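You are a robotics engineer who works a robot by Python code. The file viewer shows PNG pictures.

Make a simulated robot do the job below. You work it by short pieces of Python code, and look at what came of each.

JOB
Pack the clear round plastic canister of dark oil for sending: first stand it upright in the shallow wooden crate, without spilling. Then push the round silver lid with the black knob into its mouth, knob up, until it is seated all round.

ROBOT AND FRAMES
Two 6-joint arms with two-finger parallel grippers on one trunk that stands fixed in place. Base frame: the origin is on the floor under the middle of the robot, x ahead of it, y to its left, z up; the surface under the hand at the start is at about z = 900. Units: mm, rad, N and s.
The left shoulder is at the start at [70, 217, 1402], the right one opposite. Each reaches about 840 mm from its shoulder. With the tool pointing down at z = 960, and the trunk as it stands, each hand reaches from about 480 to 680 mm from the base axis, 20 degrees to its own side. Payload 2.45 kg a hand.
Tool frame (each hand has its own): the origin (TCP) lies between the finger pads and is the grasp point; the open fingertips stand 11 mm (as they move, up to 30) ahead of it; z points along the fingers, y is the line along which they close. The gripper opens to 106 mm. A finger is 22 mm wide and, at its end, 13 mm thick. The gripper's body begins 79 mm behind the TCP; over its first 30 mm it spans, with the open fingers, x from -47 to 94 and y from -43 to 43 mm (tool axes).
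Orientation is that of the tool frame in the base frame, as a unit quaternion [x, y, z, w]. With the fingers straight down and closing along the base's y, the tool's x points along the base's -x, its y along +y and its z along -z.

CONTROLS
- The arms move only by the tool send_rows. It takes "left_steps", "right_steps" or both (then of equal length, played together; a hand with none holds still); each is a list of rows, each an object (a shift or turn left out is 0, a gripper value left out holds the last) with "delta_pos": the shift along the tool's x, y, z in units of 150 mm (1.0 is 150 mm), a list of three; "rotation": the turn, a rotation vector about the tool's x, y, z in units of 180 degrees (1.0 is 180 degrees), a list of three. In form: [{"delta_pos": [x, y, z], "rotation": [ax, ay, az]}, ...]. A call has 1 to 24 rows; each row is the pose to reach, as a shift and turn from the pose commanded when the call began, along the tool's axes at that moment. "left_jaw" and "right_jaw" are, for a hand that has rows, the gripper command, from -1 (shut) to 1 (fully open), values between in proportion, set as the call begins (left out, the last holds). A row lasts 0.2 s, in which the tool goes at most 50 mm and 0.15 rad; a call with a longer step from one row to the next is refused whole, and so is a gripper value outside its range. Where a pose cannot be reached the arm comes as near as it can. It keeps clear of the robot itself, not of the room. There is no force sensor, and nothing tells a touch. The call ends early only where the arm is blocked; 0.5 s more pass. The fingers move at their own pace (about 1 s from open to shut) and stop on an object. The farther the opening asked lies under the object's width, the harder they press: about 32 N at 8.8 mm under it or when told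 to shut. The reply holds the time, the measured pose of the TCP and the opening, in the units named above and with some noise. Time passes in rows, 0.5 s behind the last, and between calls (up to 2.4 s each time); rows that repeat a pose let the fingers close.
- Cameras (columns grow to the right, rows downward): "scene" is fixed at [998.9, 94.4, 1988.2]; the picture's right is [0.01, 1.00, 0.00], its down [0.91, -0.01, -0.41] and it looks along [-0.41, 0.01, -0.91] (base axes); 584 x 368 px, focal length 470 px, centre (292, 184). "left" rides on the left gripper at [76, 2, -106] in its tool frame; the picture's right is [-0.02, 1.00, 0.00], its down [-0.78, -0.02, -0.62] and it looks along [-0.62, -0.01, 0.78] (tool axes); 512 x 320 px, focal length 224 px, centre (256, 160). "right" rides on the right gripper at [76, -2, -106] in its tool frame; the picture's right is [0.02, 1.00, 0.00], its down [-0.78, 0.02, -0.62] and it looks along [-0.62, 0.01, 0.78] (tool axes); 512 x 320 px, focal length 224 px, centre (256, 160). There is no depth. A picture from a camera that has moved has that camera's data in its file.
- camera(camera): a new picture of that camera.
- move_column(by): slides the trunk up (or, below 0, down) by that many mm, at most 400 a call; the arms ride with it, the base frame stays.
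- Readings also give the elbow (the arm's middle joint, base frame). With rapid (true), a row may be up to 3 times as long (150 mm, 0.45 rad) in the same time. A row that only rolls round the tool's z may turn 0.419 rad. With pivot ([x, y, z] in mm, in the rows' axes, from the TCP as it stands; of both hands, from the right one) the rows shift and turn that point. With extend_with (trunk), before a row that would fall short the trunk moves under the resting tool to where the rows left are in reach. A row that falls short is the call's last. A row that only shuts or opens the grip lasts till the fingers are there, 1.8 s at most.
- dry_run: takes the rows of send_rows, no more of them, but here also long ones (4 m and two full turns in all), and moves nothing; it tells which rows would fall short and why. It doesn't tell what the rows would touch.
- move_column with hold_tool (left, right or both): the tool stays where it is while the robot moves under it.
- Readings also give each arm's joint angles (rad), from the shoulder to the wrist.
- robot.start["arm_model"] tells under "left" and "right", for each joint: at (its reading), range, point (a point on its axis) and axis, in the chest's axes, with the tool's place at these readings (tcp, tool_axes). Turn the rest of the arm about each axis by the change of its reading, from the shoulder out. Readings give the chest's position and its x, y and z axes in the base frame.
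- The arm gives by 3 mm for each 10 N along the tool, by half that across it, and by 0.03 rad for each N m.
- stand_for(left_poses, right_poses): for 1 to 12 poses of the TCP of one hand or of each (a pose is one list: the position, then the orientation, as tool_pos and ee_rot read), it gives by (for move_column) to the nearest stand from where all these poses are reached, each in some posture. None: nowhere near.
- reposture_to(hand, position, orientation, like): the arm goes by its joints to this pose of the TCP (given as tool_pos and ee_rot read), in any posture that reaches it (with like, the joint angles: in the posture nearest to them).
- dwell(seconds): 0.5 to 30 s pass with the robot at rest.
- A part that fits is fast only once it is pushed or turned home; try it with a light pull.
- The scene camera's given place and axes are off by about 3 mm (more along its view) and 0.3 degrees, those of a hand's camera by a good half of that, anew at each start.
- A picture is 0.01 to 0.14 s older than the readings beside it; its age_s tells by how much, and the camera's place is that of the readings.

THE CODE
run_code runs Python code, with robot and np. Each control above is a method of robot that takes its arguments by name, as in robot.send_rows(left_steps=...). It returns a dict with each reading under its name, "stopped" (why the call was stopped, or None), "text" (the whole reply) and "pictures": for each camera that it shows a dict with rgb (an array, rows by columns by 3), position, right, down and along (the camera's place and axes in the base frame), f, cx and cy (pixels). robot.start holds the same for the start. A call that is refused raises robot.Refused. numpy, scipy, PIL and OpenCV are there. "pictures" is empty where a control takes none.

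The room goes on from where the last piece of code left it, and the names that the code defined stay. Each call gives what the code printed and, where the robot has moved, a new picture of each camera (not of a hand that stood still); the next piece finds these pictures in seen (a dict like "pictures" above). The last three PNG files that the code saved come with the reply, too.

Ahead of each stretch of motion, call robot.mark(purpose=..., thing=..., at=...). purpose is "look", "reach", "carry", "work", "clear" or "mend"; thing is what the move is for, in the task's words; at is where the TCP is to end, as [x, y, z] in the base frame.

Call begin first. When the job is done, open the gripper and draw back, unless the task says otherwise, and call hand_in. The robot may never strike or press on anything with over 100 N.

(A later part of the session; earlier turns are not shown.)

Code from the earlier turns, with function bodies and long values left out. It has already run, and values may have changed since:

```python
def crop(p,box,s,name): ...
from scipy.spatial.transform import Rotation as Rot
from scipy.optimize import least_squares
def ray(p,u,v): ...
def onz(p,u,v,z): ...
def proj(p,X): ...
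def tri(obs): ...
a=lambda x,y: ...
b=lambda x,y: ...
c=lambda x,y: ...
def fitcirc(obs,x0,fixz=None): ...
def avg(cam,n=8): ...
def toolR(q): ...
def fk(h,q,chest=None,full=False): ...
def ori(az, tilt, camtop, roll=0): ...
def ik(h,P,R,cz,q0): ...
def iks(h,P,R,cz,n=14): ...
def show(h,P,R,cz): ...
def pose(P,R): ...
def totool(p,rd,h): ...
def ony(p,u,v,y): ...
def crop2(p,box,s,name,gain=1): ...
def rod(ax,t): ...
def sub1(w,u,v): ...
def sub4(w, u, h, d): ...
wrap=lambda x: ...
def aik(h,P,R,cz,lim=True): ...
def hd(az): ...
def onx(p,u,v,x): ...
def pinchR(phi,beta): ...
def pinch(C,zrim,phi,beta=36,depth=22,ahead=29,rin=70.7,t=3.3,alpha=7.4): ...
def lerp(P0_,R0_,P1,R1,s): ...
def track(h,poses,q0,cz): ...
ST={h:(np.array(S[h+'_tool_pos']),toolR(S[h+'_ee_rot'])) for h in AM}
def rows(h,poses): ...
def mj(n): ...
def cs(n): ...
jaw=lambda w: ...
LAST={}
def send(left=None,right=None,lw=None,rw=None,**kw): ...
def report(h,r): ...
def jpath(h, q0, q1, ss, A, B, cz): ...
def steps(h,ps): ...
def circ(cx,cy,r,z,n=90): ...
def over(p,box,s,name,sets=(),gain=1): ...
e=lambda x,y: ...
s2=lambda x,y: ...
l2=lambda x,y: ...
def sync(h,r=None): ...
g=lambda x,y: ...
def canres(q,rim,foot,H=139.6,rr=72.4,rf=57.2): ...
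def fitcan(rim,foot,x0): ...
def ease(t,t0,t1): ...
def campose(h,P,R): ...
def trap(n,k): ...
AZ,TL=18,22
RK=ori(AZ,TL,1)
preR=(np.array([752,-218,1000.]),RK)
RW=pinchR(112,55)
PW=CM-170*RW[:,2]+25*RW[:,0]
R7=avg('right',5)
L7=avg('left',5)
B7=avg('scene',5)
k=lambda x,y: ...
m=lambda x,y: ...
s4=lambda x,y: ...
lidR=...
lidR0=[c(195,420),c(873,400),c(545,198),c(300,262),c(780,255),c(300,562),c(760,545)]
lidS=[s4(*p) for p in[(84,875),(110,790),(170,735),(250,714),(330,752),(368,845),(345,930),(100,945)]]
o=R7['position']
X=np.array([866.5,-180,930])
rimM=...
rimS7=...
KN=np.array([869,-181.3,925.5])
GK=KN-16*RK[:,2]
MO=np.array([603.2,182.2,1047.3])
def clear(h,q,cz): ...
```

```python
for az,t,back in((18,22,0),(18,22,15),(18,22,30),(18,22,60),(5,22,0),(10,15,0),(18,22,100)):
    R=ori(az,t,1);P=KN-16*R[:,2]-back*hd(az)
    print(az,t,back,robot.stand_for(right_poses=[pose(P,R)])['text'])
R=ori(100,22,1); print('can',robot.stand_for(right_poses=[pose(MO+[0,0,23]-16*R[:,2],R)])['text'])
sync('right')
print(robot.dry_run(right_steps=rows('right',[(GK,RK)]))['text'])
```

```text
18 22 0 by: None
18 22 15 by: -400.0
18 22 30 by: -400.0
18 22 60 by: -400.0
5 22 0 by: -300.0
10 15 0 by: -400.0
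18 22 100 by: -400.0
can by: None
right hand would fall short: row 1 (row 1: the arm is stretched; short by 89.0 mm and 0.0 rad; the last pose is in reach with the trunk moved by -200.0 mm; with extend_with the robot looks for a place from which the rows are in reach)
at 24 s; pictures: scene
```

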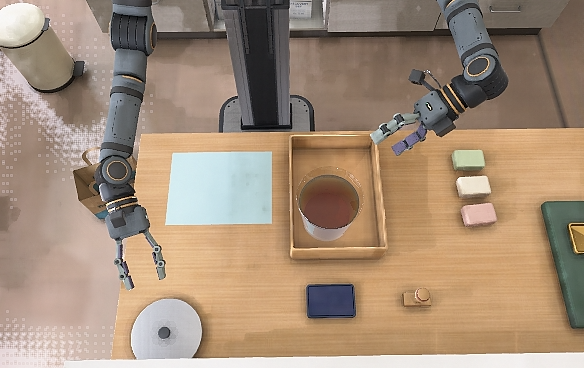

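```python
for az in(85,90,95,100):
    R=ori(az,22,1);P=MO+[0,0,23]-16*R[:,2]
    W=[(np.array([740,-150,1120.]),ori(35,22,1)),(np.array([690,20,1120.]),ori(65,22,1)),(P+[0,0,35],R),(P,R),(P-[0,0,10],R)]
    print(az,[(q.round(2).tolist(),round(mg,2)) for q,mg in aik('right',P,R,1405)],robot.dry_run(right_steps=rows('right',W))['text'])
```

```text
85 [([0.71, -0.34, 0.0, 0.75, 0.94, -1.23, 1.62], np.float64(0.06))] right hand would fall short: row 3, 4, 5 (row 3: the arm would meet the robot's body; short by 61.0 mm and 0.122 rad; the last pose is in reach with the trunk moved by 50.0 mm; with extend_with the robot looks for a place from which the rows are in reach)
90 [([0.86, -0.31, 0.0, 0.51, 1.02, -1.25, 1.51], np.float64(0.09))] right hand would fall short: row 3, 4, 5 (row 3: the arm would meet the robot's body; short by 30.0 mm and 0.07 rad; another posture of the arm reaches the last pose; with extend_with the robot looks for a place from which the rows are in reach)
95 [] right hand would fall short: row 4, 5 (row 4: the arm is stretched; short by 8.0 mm and 0.0 rad; the last pose is in reach with the trunk moved by -50.0 mm; with extend_with the robot looks for a place from which the rows are in reach)
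100 [] right hand would fall short: row 3, 4, 5 (row 3: the arm is stretched; short by 17.0 mm and 0.07 rad; the last pose is in reach with the trunk moved by -100.0 mm; with extend_with the robot looks for a place from which the rows are in reach)
at 24 s; pictures: scene
```

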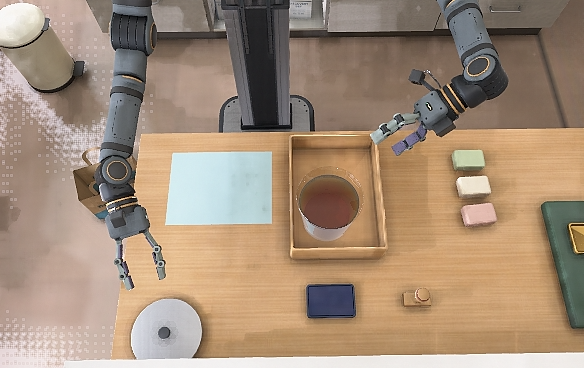

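```python
for dz in(215,):
 for TLx in(22,18):
  for az in(95,98,101,104,107):
    R=ori(az,TLx,1);P=MO+[0,0,23+dz]-16*R[:,2]
    W=[(np.array([740,-150,1120.+dz]),ori(35,TLx,1)),(np.array([690,20,1120.+dz]),ori(72,TLx,1)),(P+[0,0,35],R),(P,R),(P-[0,0,10],R),(P+[0,8,0],R)]
    print(dz,TLx,az,[(q.round(2).tolist(),round(mg,2)) for q,mg in aik('right',P,R,1405)],robot.dry_run(right_steps=rows('right',W))['text'][:210])
```

```text
215 22 95 [([1.0, -0.37, 0.0, 0.92, 0.95, -1.58, 1.97], np.float64(0.04))] right hand would fall short: row 3, 4, 5, 6 (row 3: the arm would meet the robot's body; short by 5.0 mm and 0.017 rad; the last pose is in reach with the trunk moved by -100.0 mm; with extend_with the robot lo
215 22 98 [([1.07, -0.35, 0.0, 0.81, 1.0, -1.59, 1.92], np.float64(0.05))] every row is in reach
215 22 101 [([1.14, -0.34, 0.0, 0.68, 1.04, -1.6, 1.85], np.float64(0.06))] every row is in reach
215 22 104 [([1.24, -0.33, 0.0, 0.5, 1.08, -1.6, 1.76], np.float64(0.08))] every row is in reach
215 22 107 [] every row is in reach
215 18 95 [([0.98, -0.35, 0.0, 0.92, 1.02, -1.55, 1.95], np.float64(0.05))] right hand would fall short: row 4, 5, 6 (row 4: the arm would meet the robot's body; short by 33.0 mm and 0.0 rad; the last pose is in reach with the trunk moved by -100.0 mm; with extend_with the robot looks 
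215 18 98 [([1.04, -0.34, 0.0, 0.81, 1.06, -1.57, 1.89], np.float64(0.06))] every row is in reach
215 18 101 [([1.12, -0.33, 0.0, 0.68, 1.1, -1.58, 1.82], np.float64(0.07))] every row is in reach
215 18 104 [([1.22, -0.31, 0.0, 0.49, 1.15, -1.58, 1.73], np.float64(0.09))] every row is in reach
215 18 107 [] every row is in reach
at 24 s; pictures: scene
```

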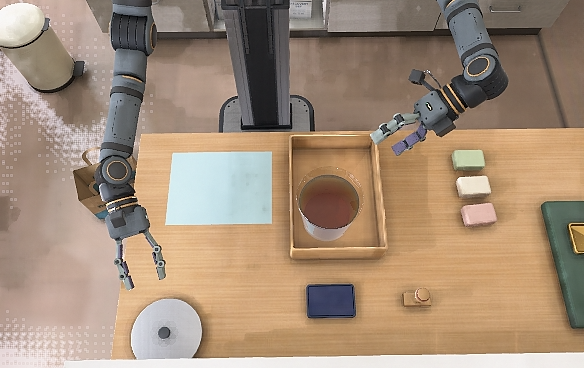

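```python
robot.mark(purpose='reach',thing='silver lid with the black knob',at=GK.round().tolist())
r=robot.move_column(by=-220,hold_tool='both'); LAST.update(r); print(r['text'])
for h in('left','right'): report(h,r)
```

```text
t: 28.0
left_tool_pos: [528.1, 298.6, 1147.5]
left_ee_rot: [-0.171, 0.871, -0.451, 0.089]
left_grip_width: 105.8
left_joint angles: [0.702, 0.941, 0.0, 1.646, 1.817, -1.686, 0.845]
left_elbow: [206.7, 456.9, 1071.6]
right_tool_pos: [749.4, -217.4, 1004.1]
right_ee_rot: [0.818, 0.13, 0.553, -0.088]
right_grip_width: 56.6
right_joint angles: [0.592, 0.183, 0.0, 1.48, 0.559, -0.939, 2.779]
right_elbow: [258.7, -272.3, 957.2]
trunk travel left (down, up): [-655.0, 285.0]
chest position: [3.8, 0.7, 1181.1]
chest axes: [[1.0, 0.0, -0.0035], [0.0, 1.0, -0.0008], [0.0035, 0.0008, 1.0]]
left at [ 528.1  298.6 1147.5] err [ 2.4 -2.2 -0. ] rot err(base,deg) [0.24 0.05 0.24] w 105.8 q [0.702, 0.941, 0.0, 1.646, 1.817, -1.686, 0.845]
right at [ 749.4 -217.4 1004.1] err [-0.9  1.1  2.4] rot err(base,deg) [ 0.05 -0.11  0.07] w 56.6 q [0.592, 0.183, 0.0, 1.48, 0.559, -0.939, 2.779]
at 28 s; pictures: scene
```

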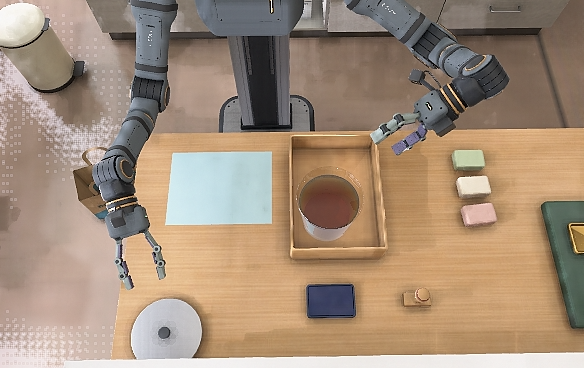

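```python
sync('right');sync('left')
Pa,Ra=ST['right']; G1=GK+[0,0,2]; mid=G1-55*RK[:,2]+[0,0,12]
ps=[((1-s)**2*Pa+2*s*(1-s)*mid+s*s*G1,RK) for s in cs(10)]
d=robot.dry_run(right_steps=rows('right',ps)); print(d['text'],steps('right',ps))
if d['text'].startswith('every'):
    r=send(right=ps,rw=46)
    R8=avg('right',4);L8=avg('left',4)
    over(R8,(170,50,345,200),7,'a.png',[(circ(869,-181.3,11.5,929.5,24),'lime'),(circ(869,-181.3,11.5,919.5,24),'red')],1.3)
    over(L8,(170,20,250,110),12,'b.png',[],1.2)
```

```text
every row is in reach (np.float64(20.441852647643675), 2.83808688232348e-16)
right at [ 854.4 -186.6  932.3] err [-0.5 -0.7 -1.2] rot err(base,deg) [0.02 0.04 0.06] w 46.4 q [1.012, 0.056, 0.0, 0.541, 0.773, -0.508, 2.325]
t 31.3 stopped None chest [4.2, 0.9, 1181.2]
at 31 s; pictures: scene, right, a.png, b.png
```

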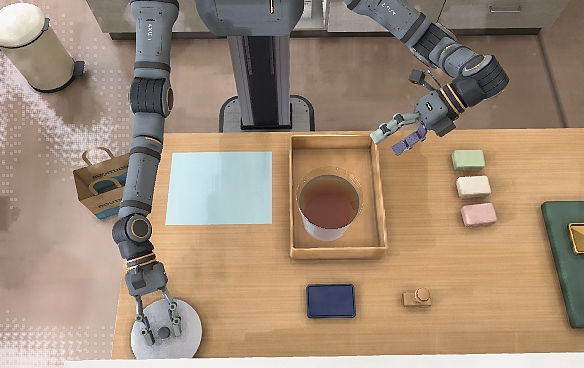

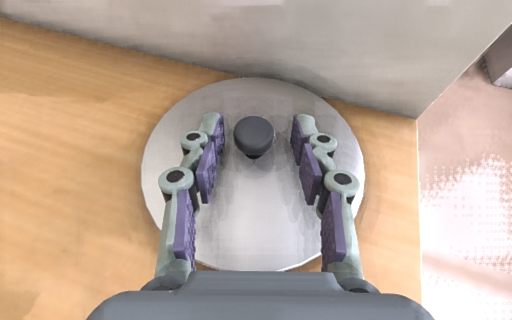

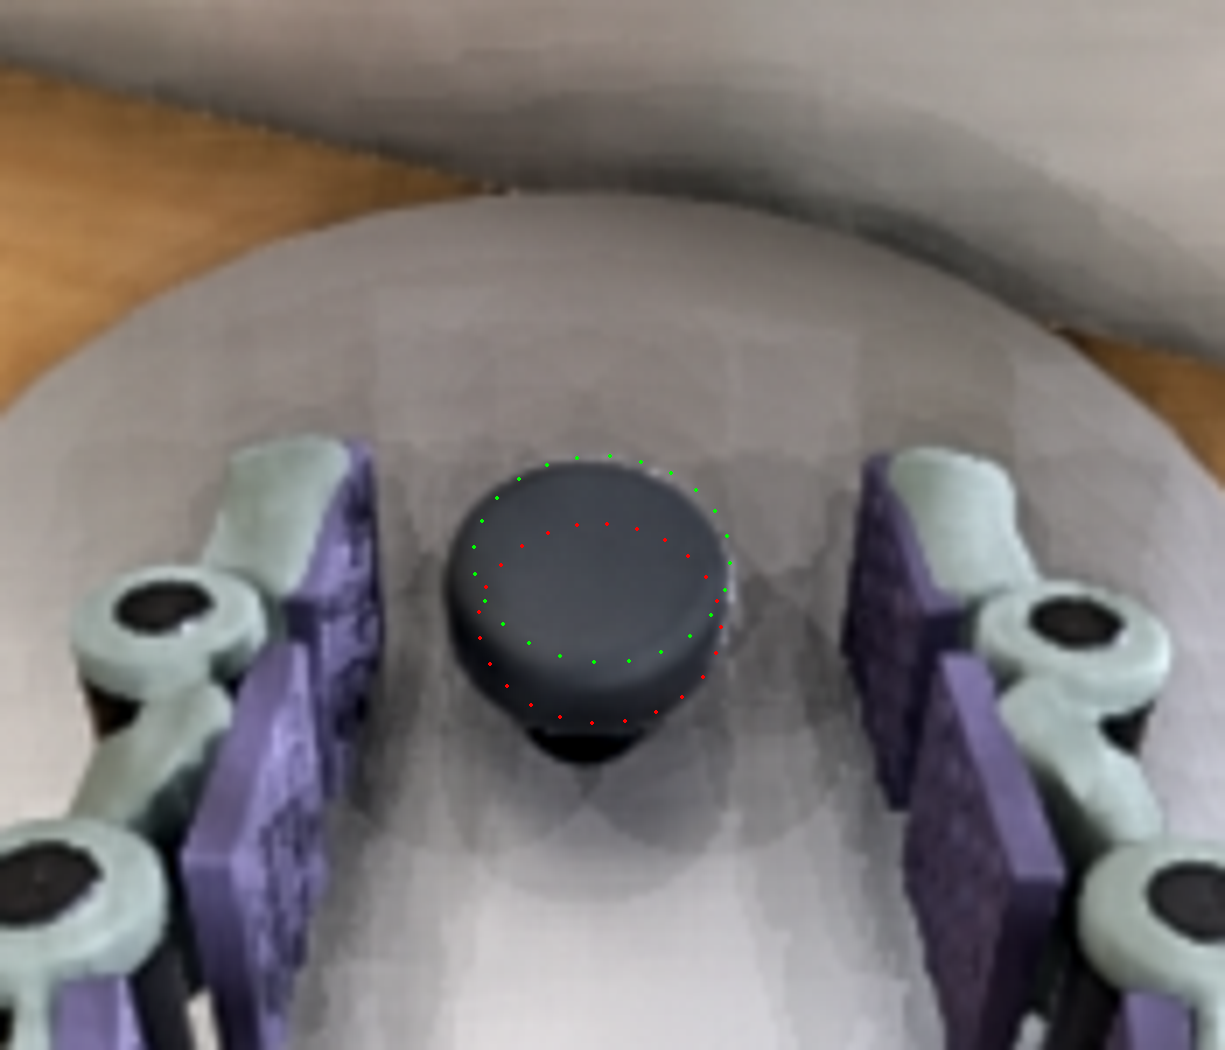

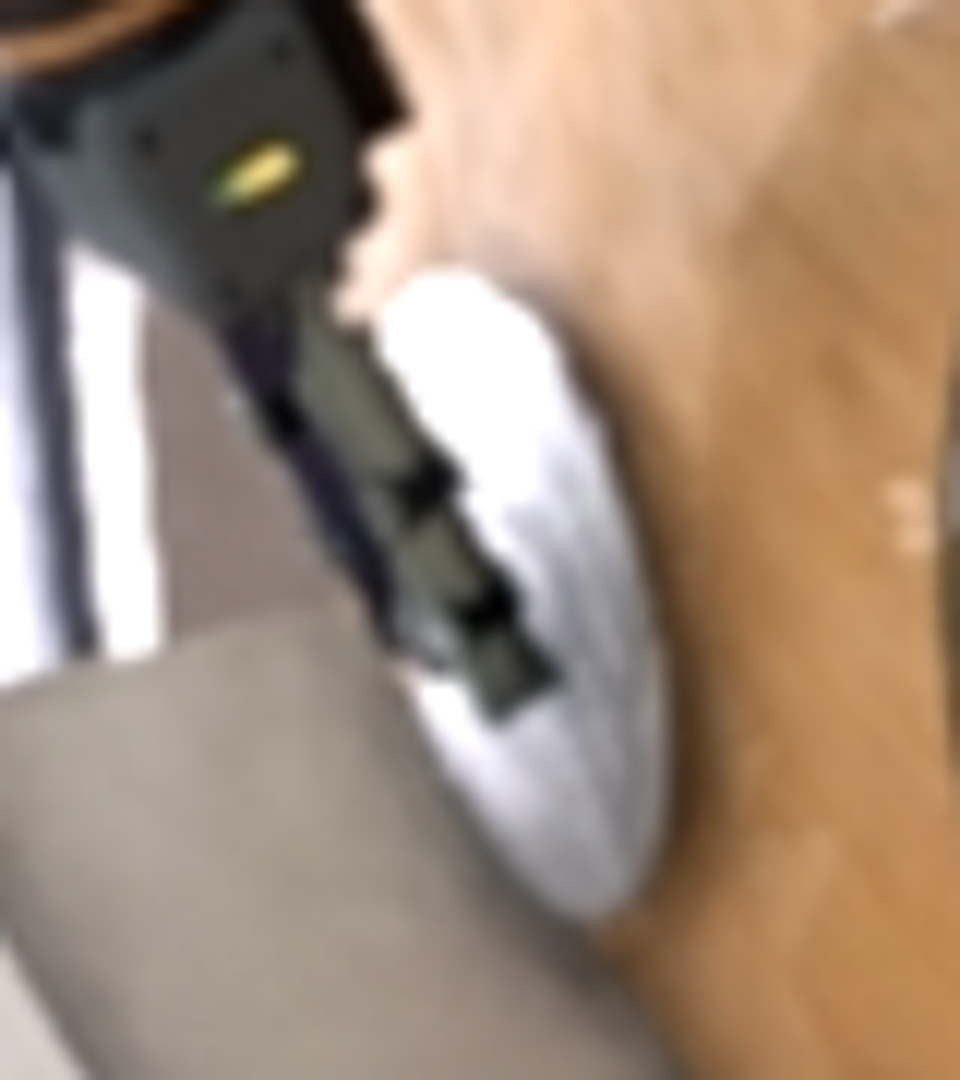

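```python
Pa,Ra=ST['right']; G2=Pa-2.3*RK[:,1]
r=send(right=[(G2,RK)]*3,rw=10)
R9=avg('right',4)
crop2(R9,(125,60,385,285),5,'a.png',1.3)
```

```text
right at [ 854.8 -184.9  931.9] err [ 0.6 -1.2 -1.6] rot err(base,deg) [-0.07  0.03 -0.  ] w 24.9 q [1.018, 0.052, 0.0, 0.532, 0.771, -0.503, 2.323]
t 32.0 stopped None chest [4.3, 0.9, 1181.2]
at 32 s; pictures: scene, right, a.png
```

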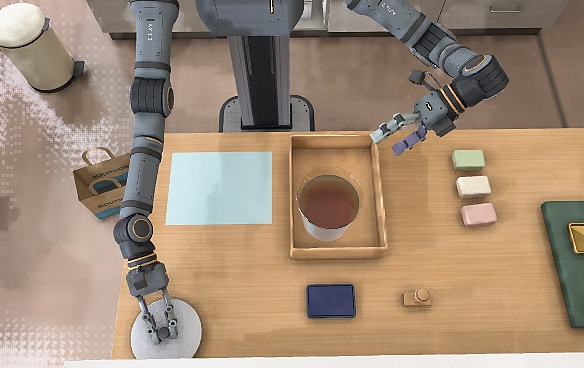

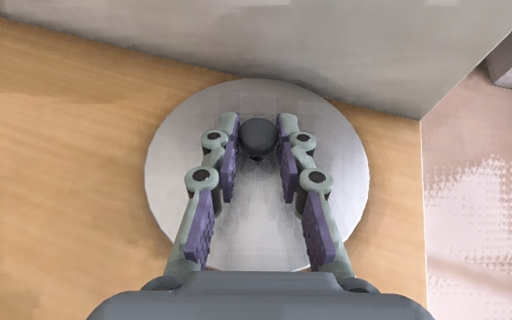

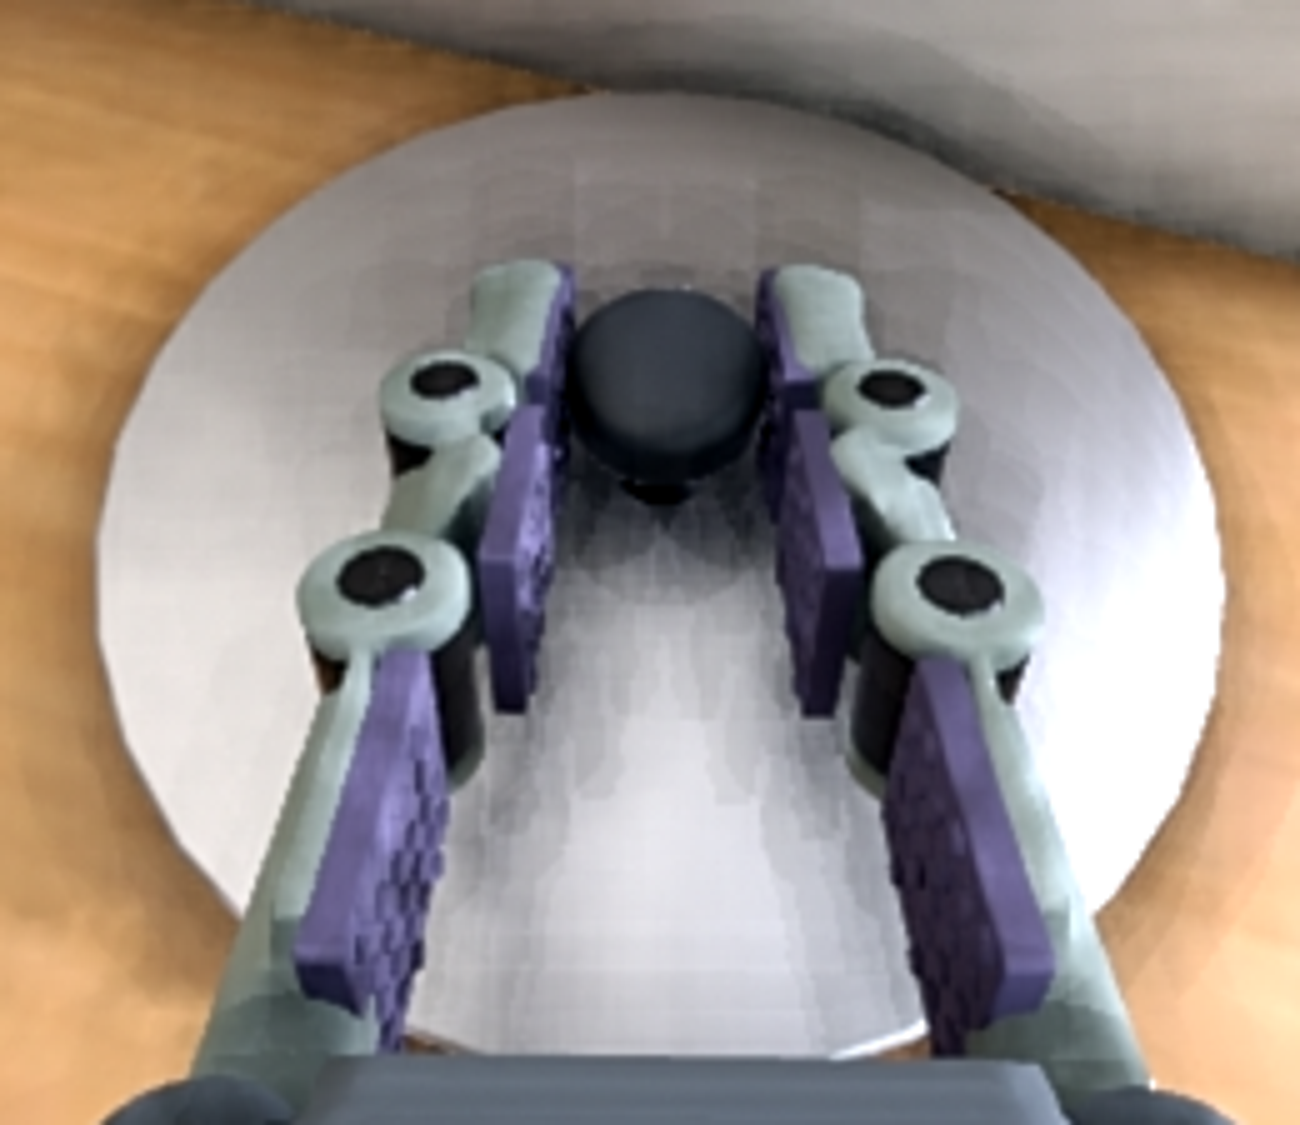

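```python
from scipy.interpolate import PchipInterpolator,BPoly
sync('right'); Pa,Ra=ST['right']
LID0=np.array([869,-181,905.]); off=RK.T@(LID0-Pa)      # lid top centre in the tool frame
def lidpose(X,az,tl=TL):
    R=ori(az,tl,1); return np.array(X,float)-R@off,R
AZ2=101.5
ctrl=np.array([LID0,LID0+[-5,0,90],[790,-175,1080],[700,-40,1120],[640,130,1110],[603.2,182.2,1112],[603.2,182.2,1070]])
bz=BPoly(ctrl[:,None,:],[0,1])
uu=np.linspace(0,1,400);XX=bz(uu);ll=np.r_[0,np.cumsum(np.linalg.norm(np.diff(XX,axis=0),axis=1))]
ps=[];Xs=[]
for s in cs(24):
    X=bz(np.interp(s*ll[-1],ll,uu)); f=np.clip((X[1]+181)/(182.2+181),0,1)
    Xs.append(X.round().tolist()); ps.append(lidpose(X,AZ+(AZ2-AZ)*(0.5*f+0.5*f*f)))
print(Xs,steps('right',ps))
tr=track('right',ps,LAST['right_joint angles'],1181.2)
for x in tr[::2]+tr[-1:]: print(None if x is None else (x[0].round(2),round(x[1],2),round(x[2],2),clear('right',x[0],1181)))
d=robot.dry_run(right_steps=rows('right',ps)); print(d['text'])
```

```text
[[869.0, -181.0, 907.0], [868.0, -181.0, 915.0], [866.0, -181.0, 926.0], [862.0, -180.0, 942.0], [855.0, -177.0, 961.0], [844.0, -172.0, 982.0], [830.0, -163.0, 1004.0], [813.0, -149.0, 1025.0], [793.0, -129.0, 1044.0], [773.0, -106.0, 1060.0], [752.0, -79.0, 1074.0], [732.0, -50.0, 1084.0], [713.0, -20.0, 1092.0], [694.0, 11.0, 1098.0], [677.0, 41.0, 1102.0], [662.0, 70.0, 1104.0], [648.0, 98.0, 1105.0], [635.0, 122.0, 1104.0], [624.0, 144.0, 1101.0], [615.0, 162.0, 1096.0], [608.0, 174.0, 1089.0], [604.0, 181.0, 1079.0], [603.0, 182.0, 1072.0], [603.0, 182.0, 1070.0]] (np.float64(35.54838271232811), 0.13489746136578318)
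(array([ 1.04,  0.05,  0.  ,  0.49,  0.78, -0.49,  2.31]), np.float64(0.45), np.float64(0.04), (119, 339, array([ 342., -232., 1057.])))
(array([ 1.  ,  0.05,  0.  ,  0.62,  0.68, -0.56,  2.43]), np.float64(0.45), np.float64(0.08), (138, 338, array([ 337., -233., 1046.])))
(array([ 0.94,  0.05,  0.  ,  0.84,  0.56, -0.69,  2.58]), np.float64(0.43), np.float64(0.12), (136, 336, array([ 328., -233., 1030.])))
(array([ 0.88,  0.04,  0.  ,  1.09,  0.49, -0.86,  2.68]), np.float64(0.32), np.float64(0.13), (122, 332, array([ 318., -230., 1014.])))
(array([ 0.83,  0.  ,  0.  ,  1.32,  0.47, -1.04,  2.72]), np.float64(0.28), np.float64(0.11), (112, 321, array([ 310., -219., 1002.])))
(array([ 0.8 , -0.06,  0.  ,  1.47,  0.51, -1.21,  2.69]), np.float64(0.32), np.float64(0.08), (109, 303, array([ 305., -200.,  996.])))
(array([ 0.81, -0.13,  0.  ,  1.52,  0.6 , -1.35,  2.6 ]), np.float64(0.27), np.float64(0.07), (112, 283, array([ 304., -178.,  999.])))
(array([ 0.85, -0.2 ,  0.  ,  1.46,  0.72, -1.46,  2.47]), np.float64(0.2), np.float64(0.07), (122, 265, array([ 310., -157., 1012.])))
(array([ 0.94, -0.26,  0.  ,  1.29,  0.86, -1.55,  2.32]), np.float64(0.14), np.float64(0.1), (142, 252, array([ 320., -140., 1035.])))
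(array([ 1.06, -0.3 ,  0.  ,  1.04,  0.97, -1.61,  2.14]), np.float64(0.1), np.float64(0.13), (172, 247, array([ 332., -128., 1068.])))
(array([ 1.18, -0.33,  0.  ,  0.77,  1.04, -1.63,  1.97]), np.float64(0.07), np.float64(0.13), (204, 249, array([ 342., -121., 1100.])))
(array([ 1.2 , -0.34,  0.  ,  0.68,  1.06, -1.62,  1.9 ]), np.float64(0.06), np.float64(0.02), (210, 242, array([ 343., -119., 1106.])))
(array([ 1.19, -0.34,  0.  ,  0.68,  1.05, -1.62,  1.89]), np.float64(0.06), np.float64(0.0), (209, 241, array([ 342., -119., 1105.])))
every row is in reach
at 32 s; pictures: scene
```

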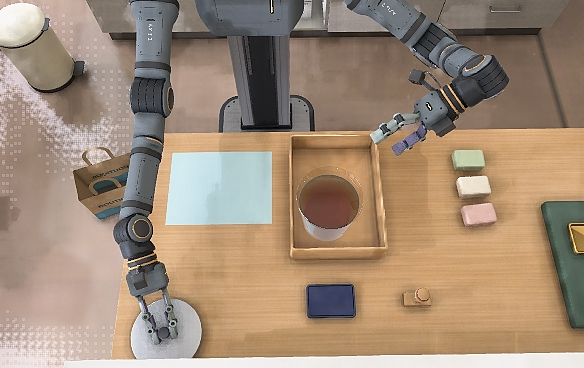

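```python
robot.mark(purpose='carry',thing='silver lid with the black knob',at=(ps[-1][0]-[0,0,20]).round().tolist())
r=send(right=ps)
R10=avg('right',5);L10=avg('left',5);B10=avg('scene',5)
crop2(R10,(125,40,385,285),5,'a.png',1.3)
crop2(L10,(170,0,380,170),6,'b.png',1.4)
crop2(B10,(270,140,390,260),9,'c.png',1.3)
```

```text
right at [ 603.1  168.6 1097.4] err [-2.4  1.   0.5] rot err(base,deg) [-0.08 -0.03  0.14] w 24.9 q [1.155, -0.344, 0.0, 0.752, 1.042, -1.644, 1.918]
t 37.7 stopped None chest [5.5, 2.0, 1182.4]
at 38 s; pictures: scene, right, a.png, b.png, c.png
```

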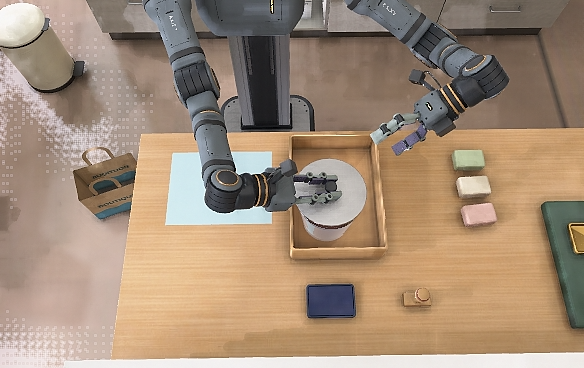

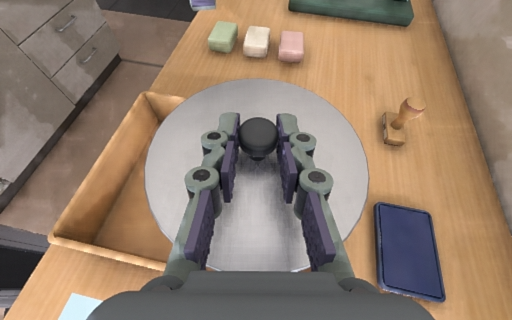

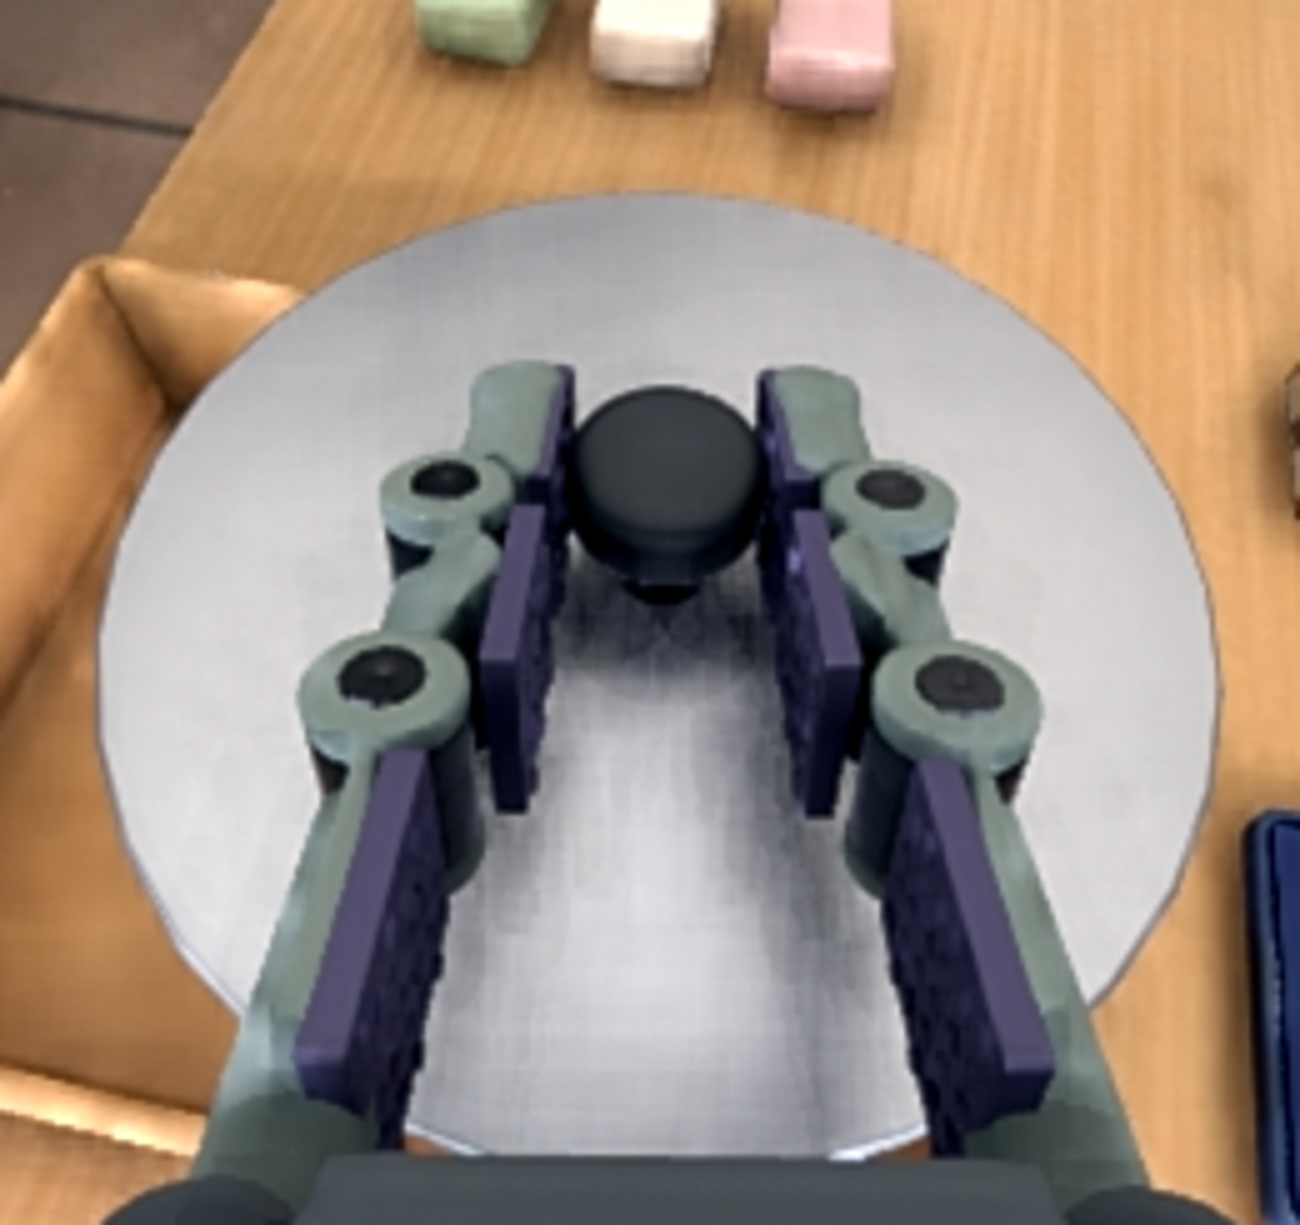

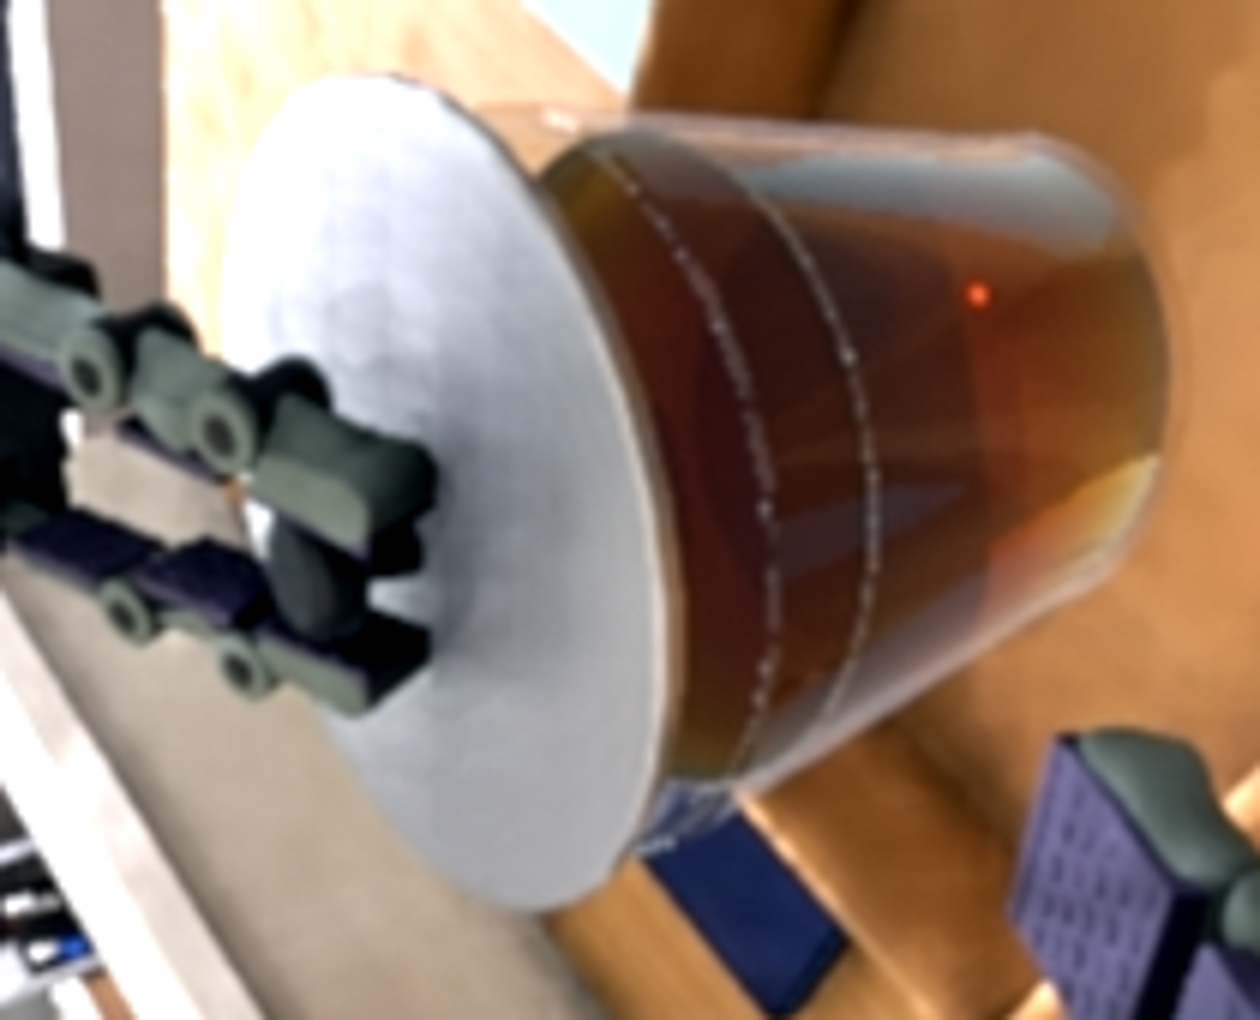

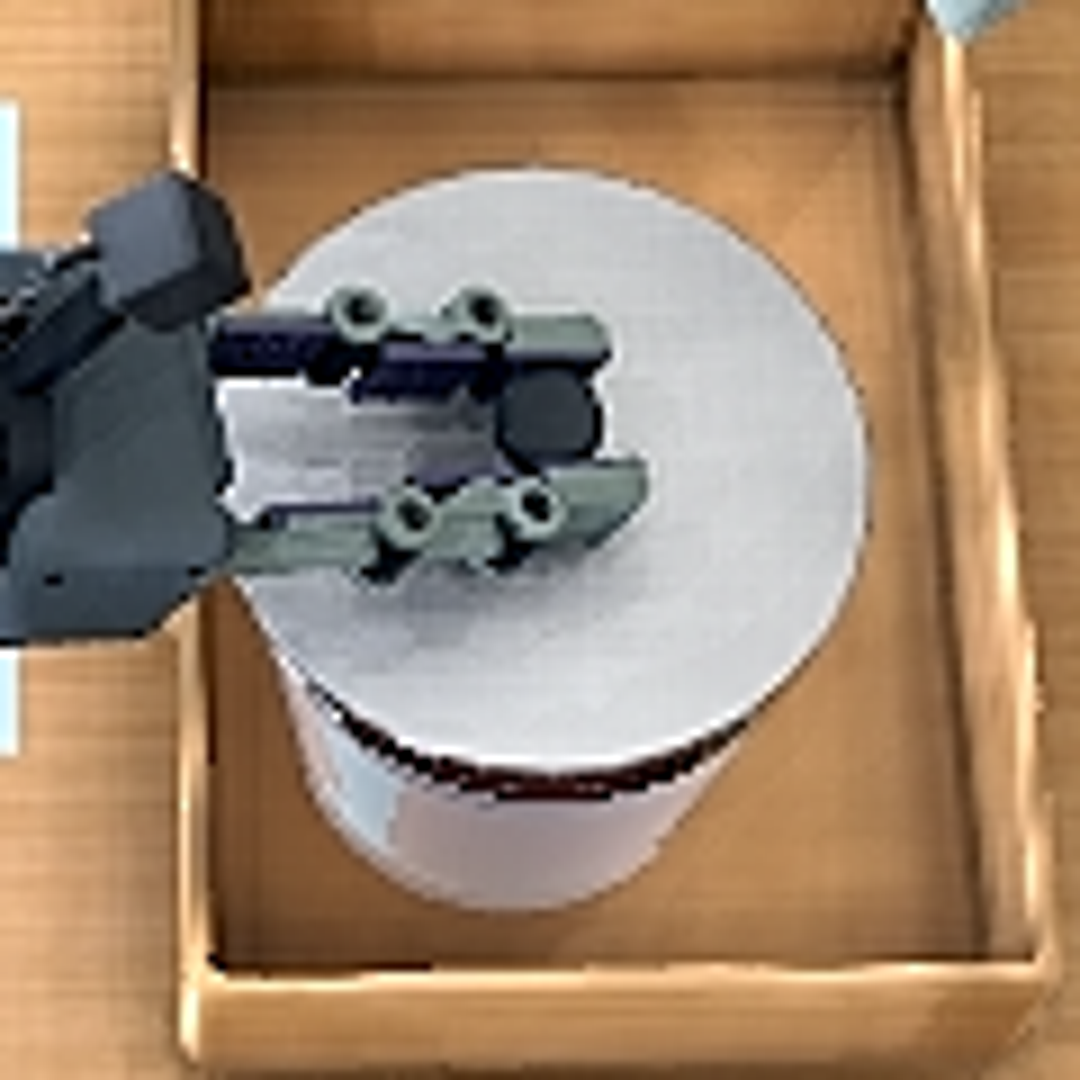

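```python
from scipy.ndimage import map_coordinates
def edges(p,X,sel,span=2.5,ch=None,sign=0):
    # strongest colour step along the normal of the projected curve
    U=proj(p,X);T=np.roll(U,-1,0)-np.roll(U,1,0);T/=np.linalg.norm(T,axis=1)[:,None];N=np.stack([T[:,1],-T[:,0]],1)
    N*=np.sign(((U-U.mean(0))*N).sum(1))[:,None]
    s=np.arange(-span,span+.01,.1);im=np.asarray(p['rgb'],float);out=[]
    for i in range(len(U)):
        if not sel(*U[i]): continue
        f=lambda o:np.stack([map_coordinates(im[...,c_],[U[i,1]+(s+o)*N[i,1]-.5,U[i,0]+(s+o)*N[i,0]-.5],order=1) for c_ in range(3)],1)
        dd=f(.7)-f(-.7); gq=np.linalg.norm(dd,axis=1) if sign==0 else sign*(dd@np.array(ch))
        j=np.argmax(gq)
        if 0<j<len(s)-1 and gq[j]>12: out.append((p,*(U[i]+s[j]*N[i])))
    return out
n6=lambda x,y:(L10,170+x/6,y/6)
lidL=[n6(*p) for p in[(350,73),(290,100),(245,180),(225,290),(345,735),(400,825),(470,890),(535,910),(595,885),(640,820),(660,730),(662,620),(642,480),(600,350),(545,225),(480,130),(420,85)]]
lidS=edges(B10,circ(601,183,77.5,1070),lambda u,v:u>303,2.5,[0,0,1],-1)
fl=fitcirc(lidL+lidS,[601,183,77.5,1070]); print('lid',fl[0],np.abs(fl[1]).max(),fl[1][:17])
print('lid scene only',fitcirc(lidS,[601,183,77.5],fl[0][3])[0],'left only',fitcirc(lidL,[601,183,77.5],fl[0][3])[0])
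rimL10=[n6(*p) for p in[(485,107),(560,122),(610,162),(635,190),(682,255),(718,325),(748,410),(765,512),(775,610),(767,667),(758,700),(740,765),(700,820),(660,845)]]
oilS7=edges(B7,circ(603,182,66.5,1018),lambda u,v:v<212,2.5,[1,1,0],1)
oilL7=edges(L7,circ(603,182,66.5,1018),lambda u,v:u<275 or v>127,2.5,[1,1,0],1)
oilL7+=[m(*p) for p in[(745,222),(800,305),(845,390),(872,485),(881,560),(878,690),(855,795)]]
fo=fitcirc(oilS7+oilL7,[603,182,66.5,1018]);print('oil',fo[0],np.abs(fo[1]).max())
print('oil scene only',fitcirc(oilS7,[603,182,66.5],fo[0][3])[0],'left only',fitcirc(oilL7,[603,182,66.5],fo[0][3])[0])
print('rim L10+S7',fitcirc(rimL10+rimS7,[603,182,72.5,1047]))
over(L10,(170,0,380,170),6,'b.png',[(circ(*fl[0]),'red'),(circ(603.2,182.2,72.8,1047.3),'blue'),(circ(*fo[0]),'lime')],1.4)
over(B10,(270,140,390,260),9,'c.png',[(circ(*fl[0]),'red'),(circ(603.2,182.2,72.8,1047.3),'blue')],1.3)
over(B7,(270,140,390,260),9,'a.png',[(circ(603.2,182.2,72.8,1047.3),'blue'),(circ(*fo[0]),'lime')],1.3)
print('lid by kinematics',np.array(LAST['right_tool_pos'])+toolR(LAST['right_ee_rot'])@off, L7['position'],L10['position'])
```

```text
lid [ 601.9  179.6   78.  1073.2] 2.0 [ 0.2  1.   1.3  1.5 -2.  -0.8  0.3  0.9  0.9  1.1  0.5 -0.  -0.3 -1.1
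 -0.5  0.7  0.6]
lid scene only [602.2 180.1  77.4] left only [602.2 179.2  78.6]
oil [ 603.3  182.2   67.3 1017.1] 2.1
oil scene only [604.  182.3  68. ] left only [603.3 182.1  67.2]
rim L10+S7 (array([ 603.1,  182.5,   73.6, 1047.5]), array([ 0. ,  0.2, -0.3, -0.5, -0.2,  0.1,  0.3, -0.2,  0.8,  0.3, -0.3,
        0.3, -0.3, -0.7,  0.3, -0.4,  0. , -0.1,  1.1, -0.2, -0. ,  0. ,
        0.4,  0.7, -0.4]))
lid by kinematics [ 600.80955705  183.10942182 1070.47992293] [ 423.   352.2 1205.9] [ 422.5  352.7 1205. ]
at 38 s; pictures: b.png, c.png, a.png
```

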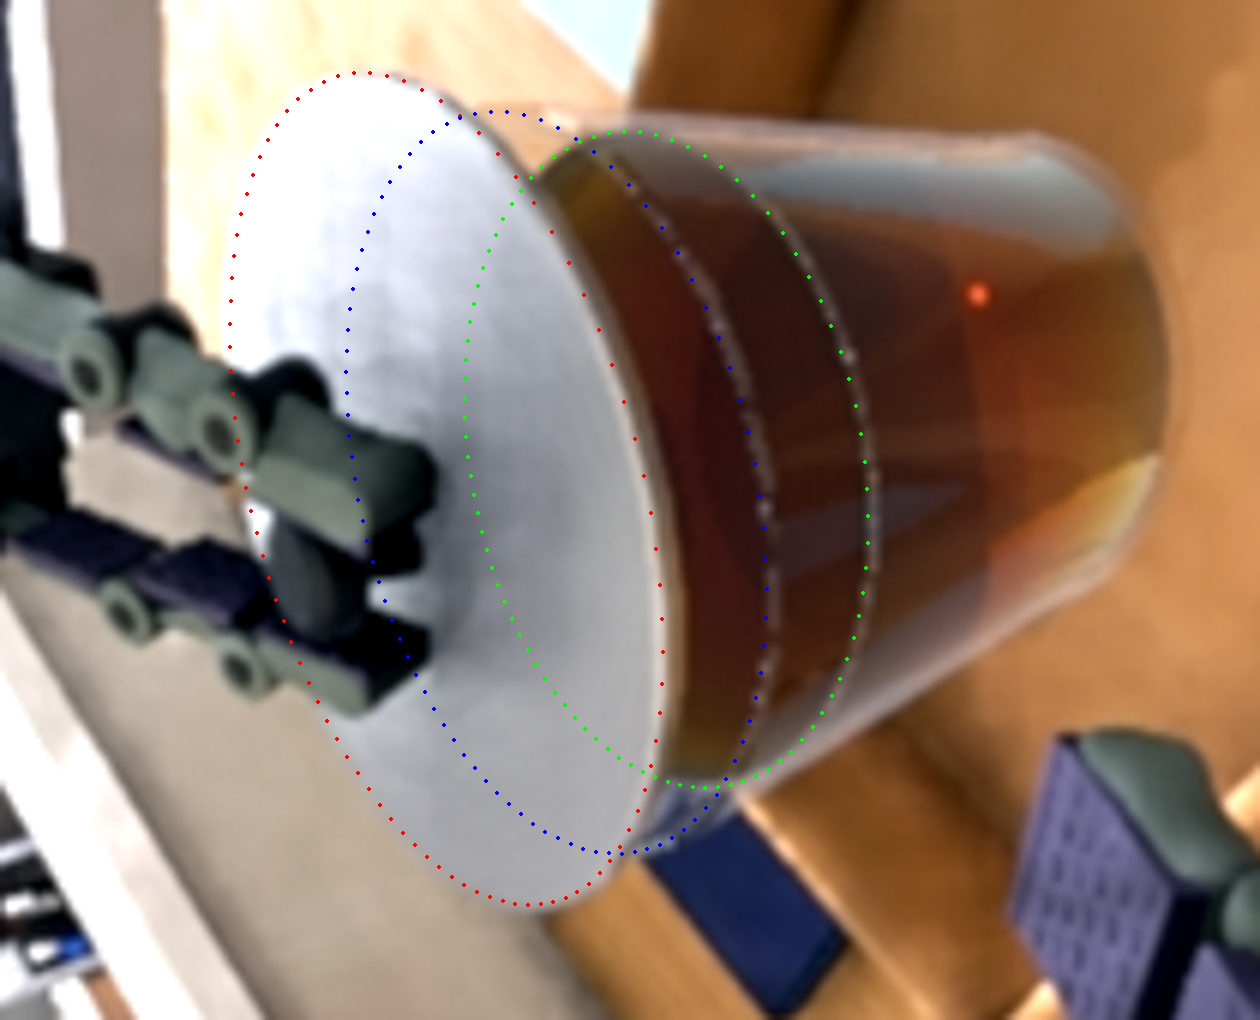

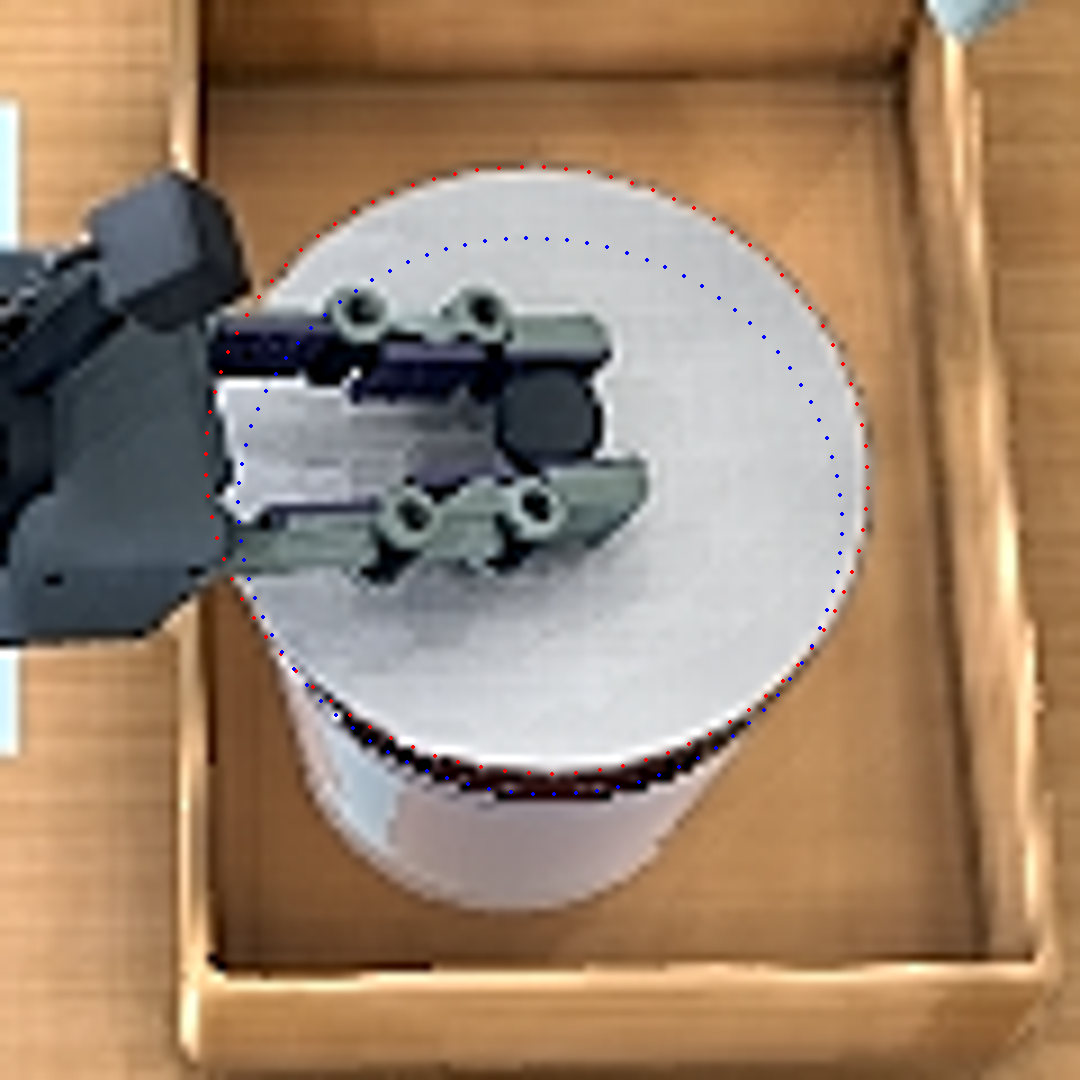

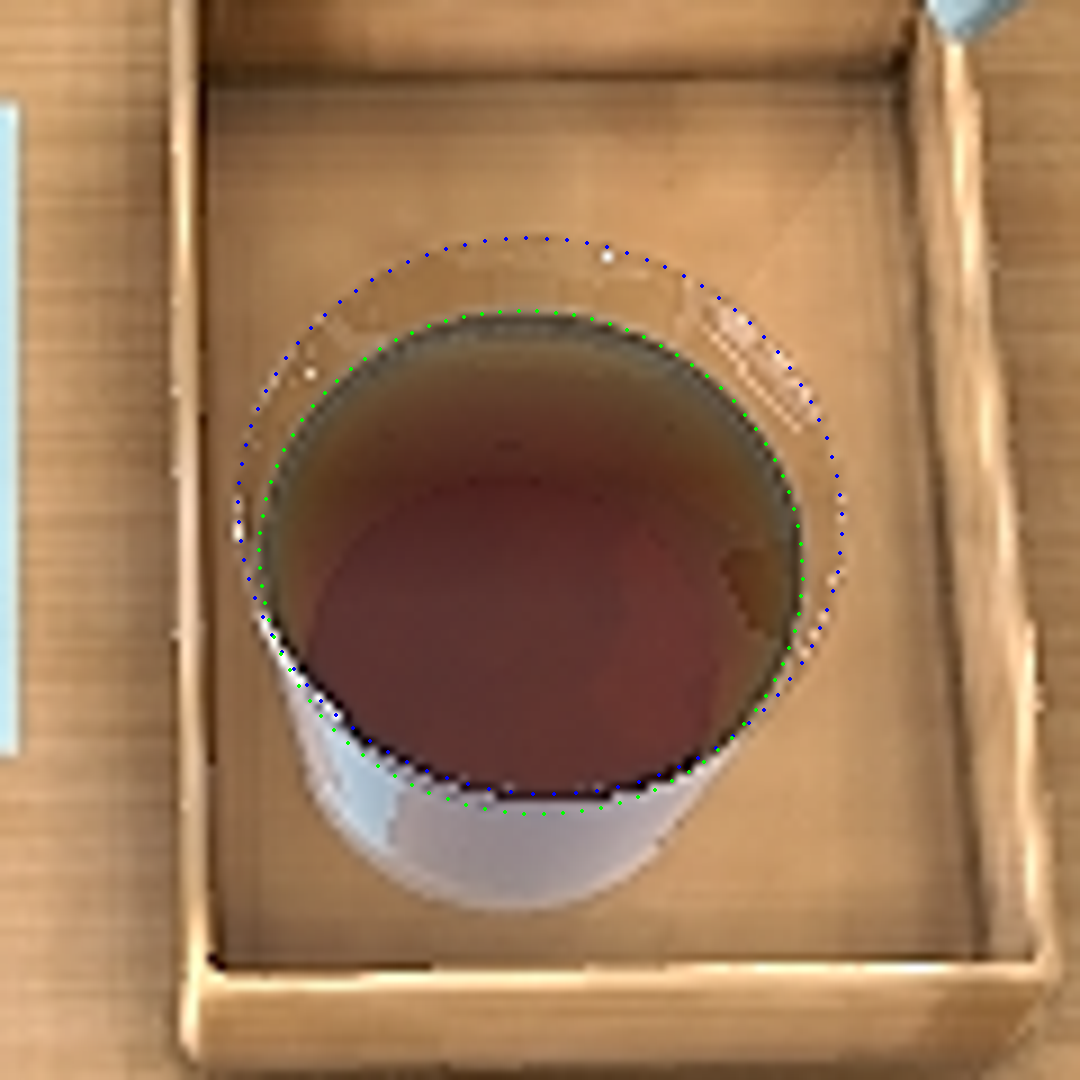

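```python
def fitdisc(obs,x0,r_=77.8):
    def res(q):
        R=Rot.from_rotvec([q[3],q[4],0]).as_matrix(); X=circ(0,0,r_,0,2000)@R.T+q[:3]; cache={};out=[]
        for p,u,v in obs:
            if id(p) not in cache: cache[id(p)]=proj(p,X)
            U=cache[id(p)]; i=np.argmin(((U-[u,v])**2).sum(1)); tg=U[(i+1)%len(U)]-U[i-1]; tg/=np.linalg.norm(tg)
            out.append(tg[0]*(v-U[i,1])-tg[1]*(u-U[i,0]))
        return np.array(out)
    s=least_squares(res,list(x0)+[0,0],x_scale=[1,1,1,.01,.01],loss='soft_l1',f_scale=.5)
    return s.x[:3].round(1),np.degrees(s.x[3:]).round(1),s.fun.std().round(2)
print(fitdisc(lidL+lidS,[602,180,1073]))
Pa,Ra=ST['right']
ps=[(Pa+np.array([1.3,2.5,0])*min(1,1.5*s)-[0,0,12.5*s],Ra) for s in cs(5)]
r=send(right=ps)
L11=avg('left',5);B11=avg('scene',5)
crop2(L11,(190,0,330,160),8,'b.png',1.4)
```

```text
(array([ 602.1,  179.8, 1073.5]), array([-0.6, -0. ]), np.float64(0.42))
right at [ 603.4  171.6 1084.8] err [-3.4  1.5  0.4] rot err(base,deg) [-0.08 -0.03  0.14] w 24.9 q [1.15, -0.344, 0.0, 0.724, 1.038, -1.628, 1.89]
t 39.0 stopped None chest [5.5, 1.9, 1182.4]
at 39 s; pictures: scene, right, b.png
```

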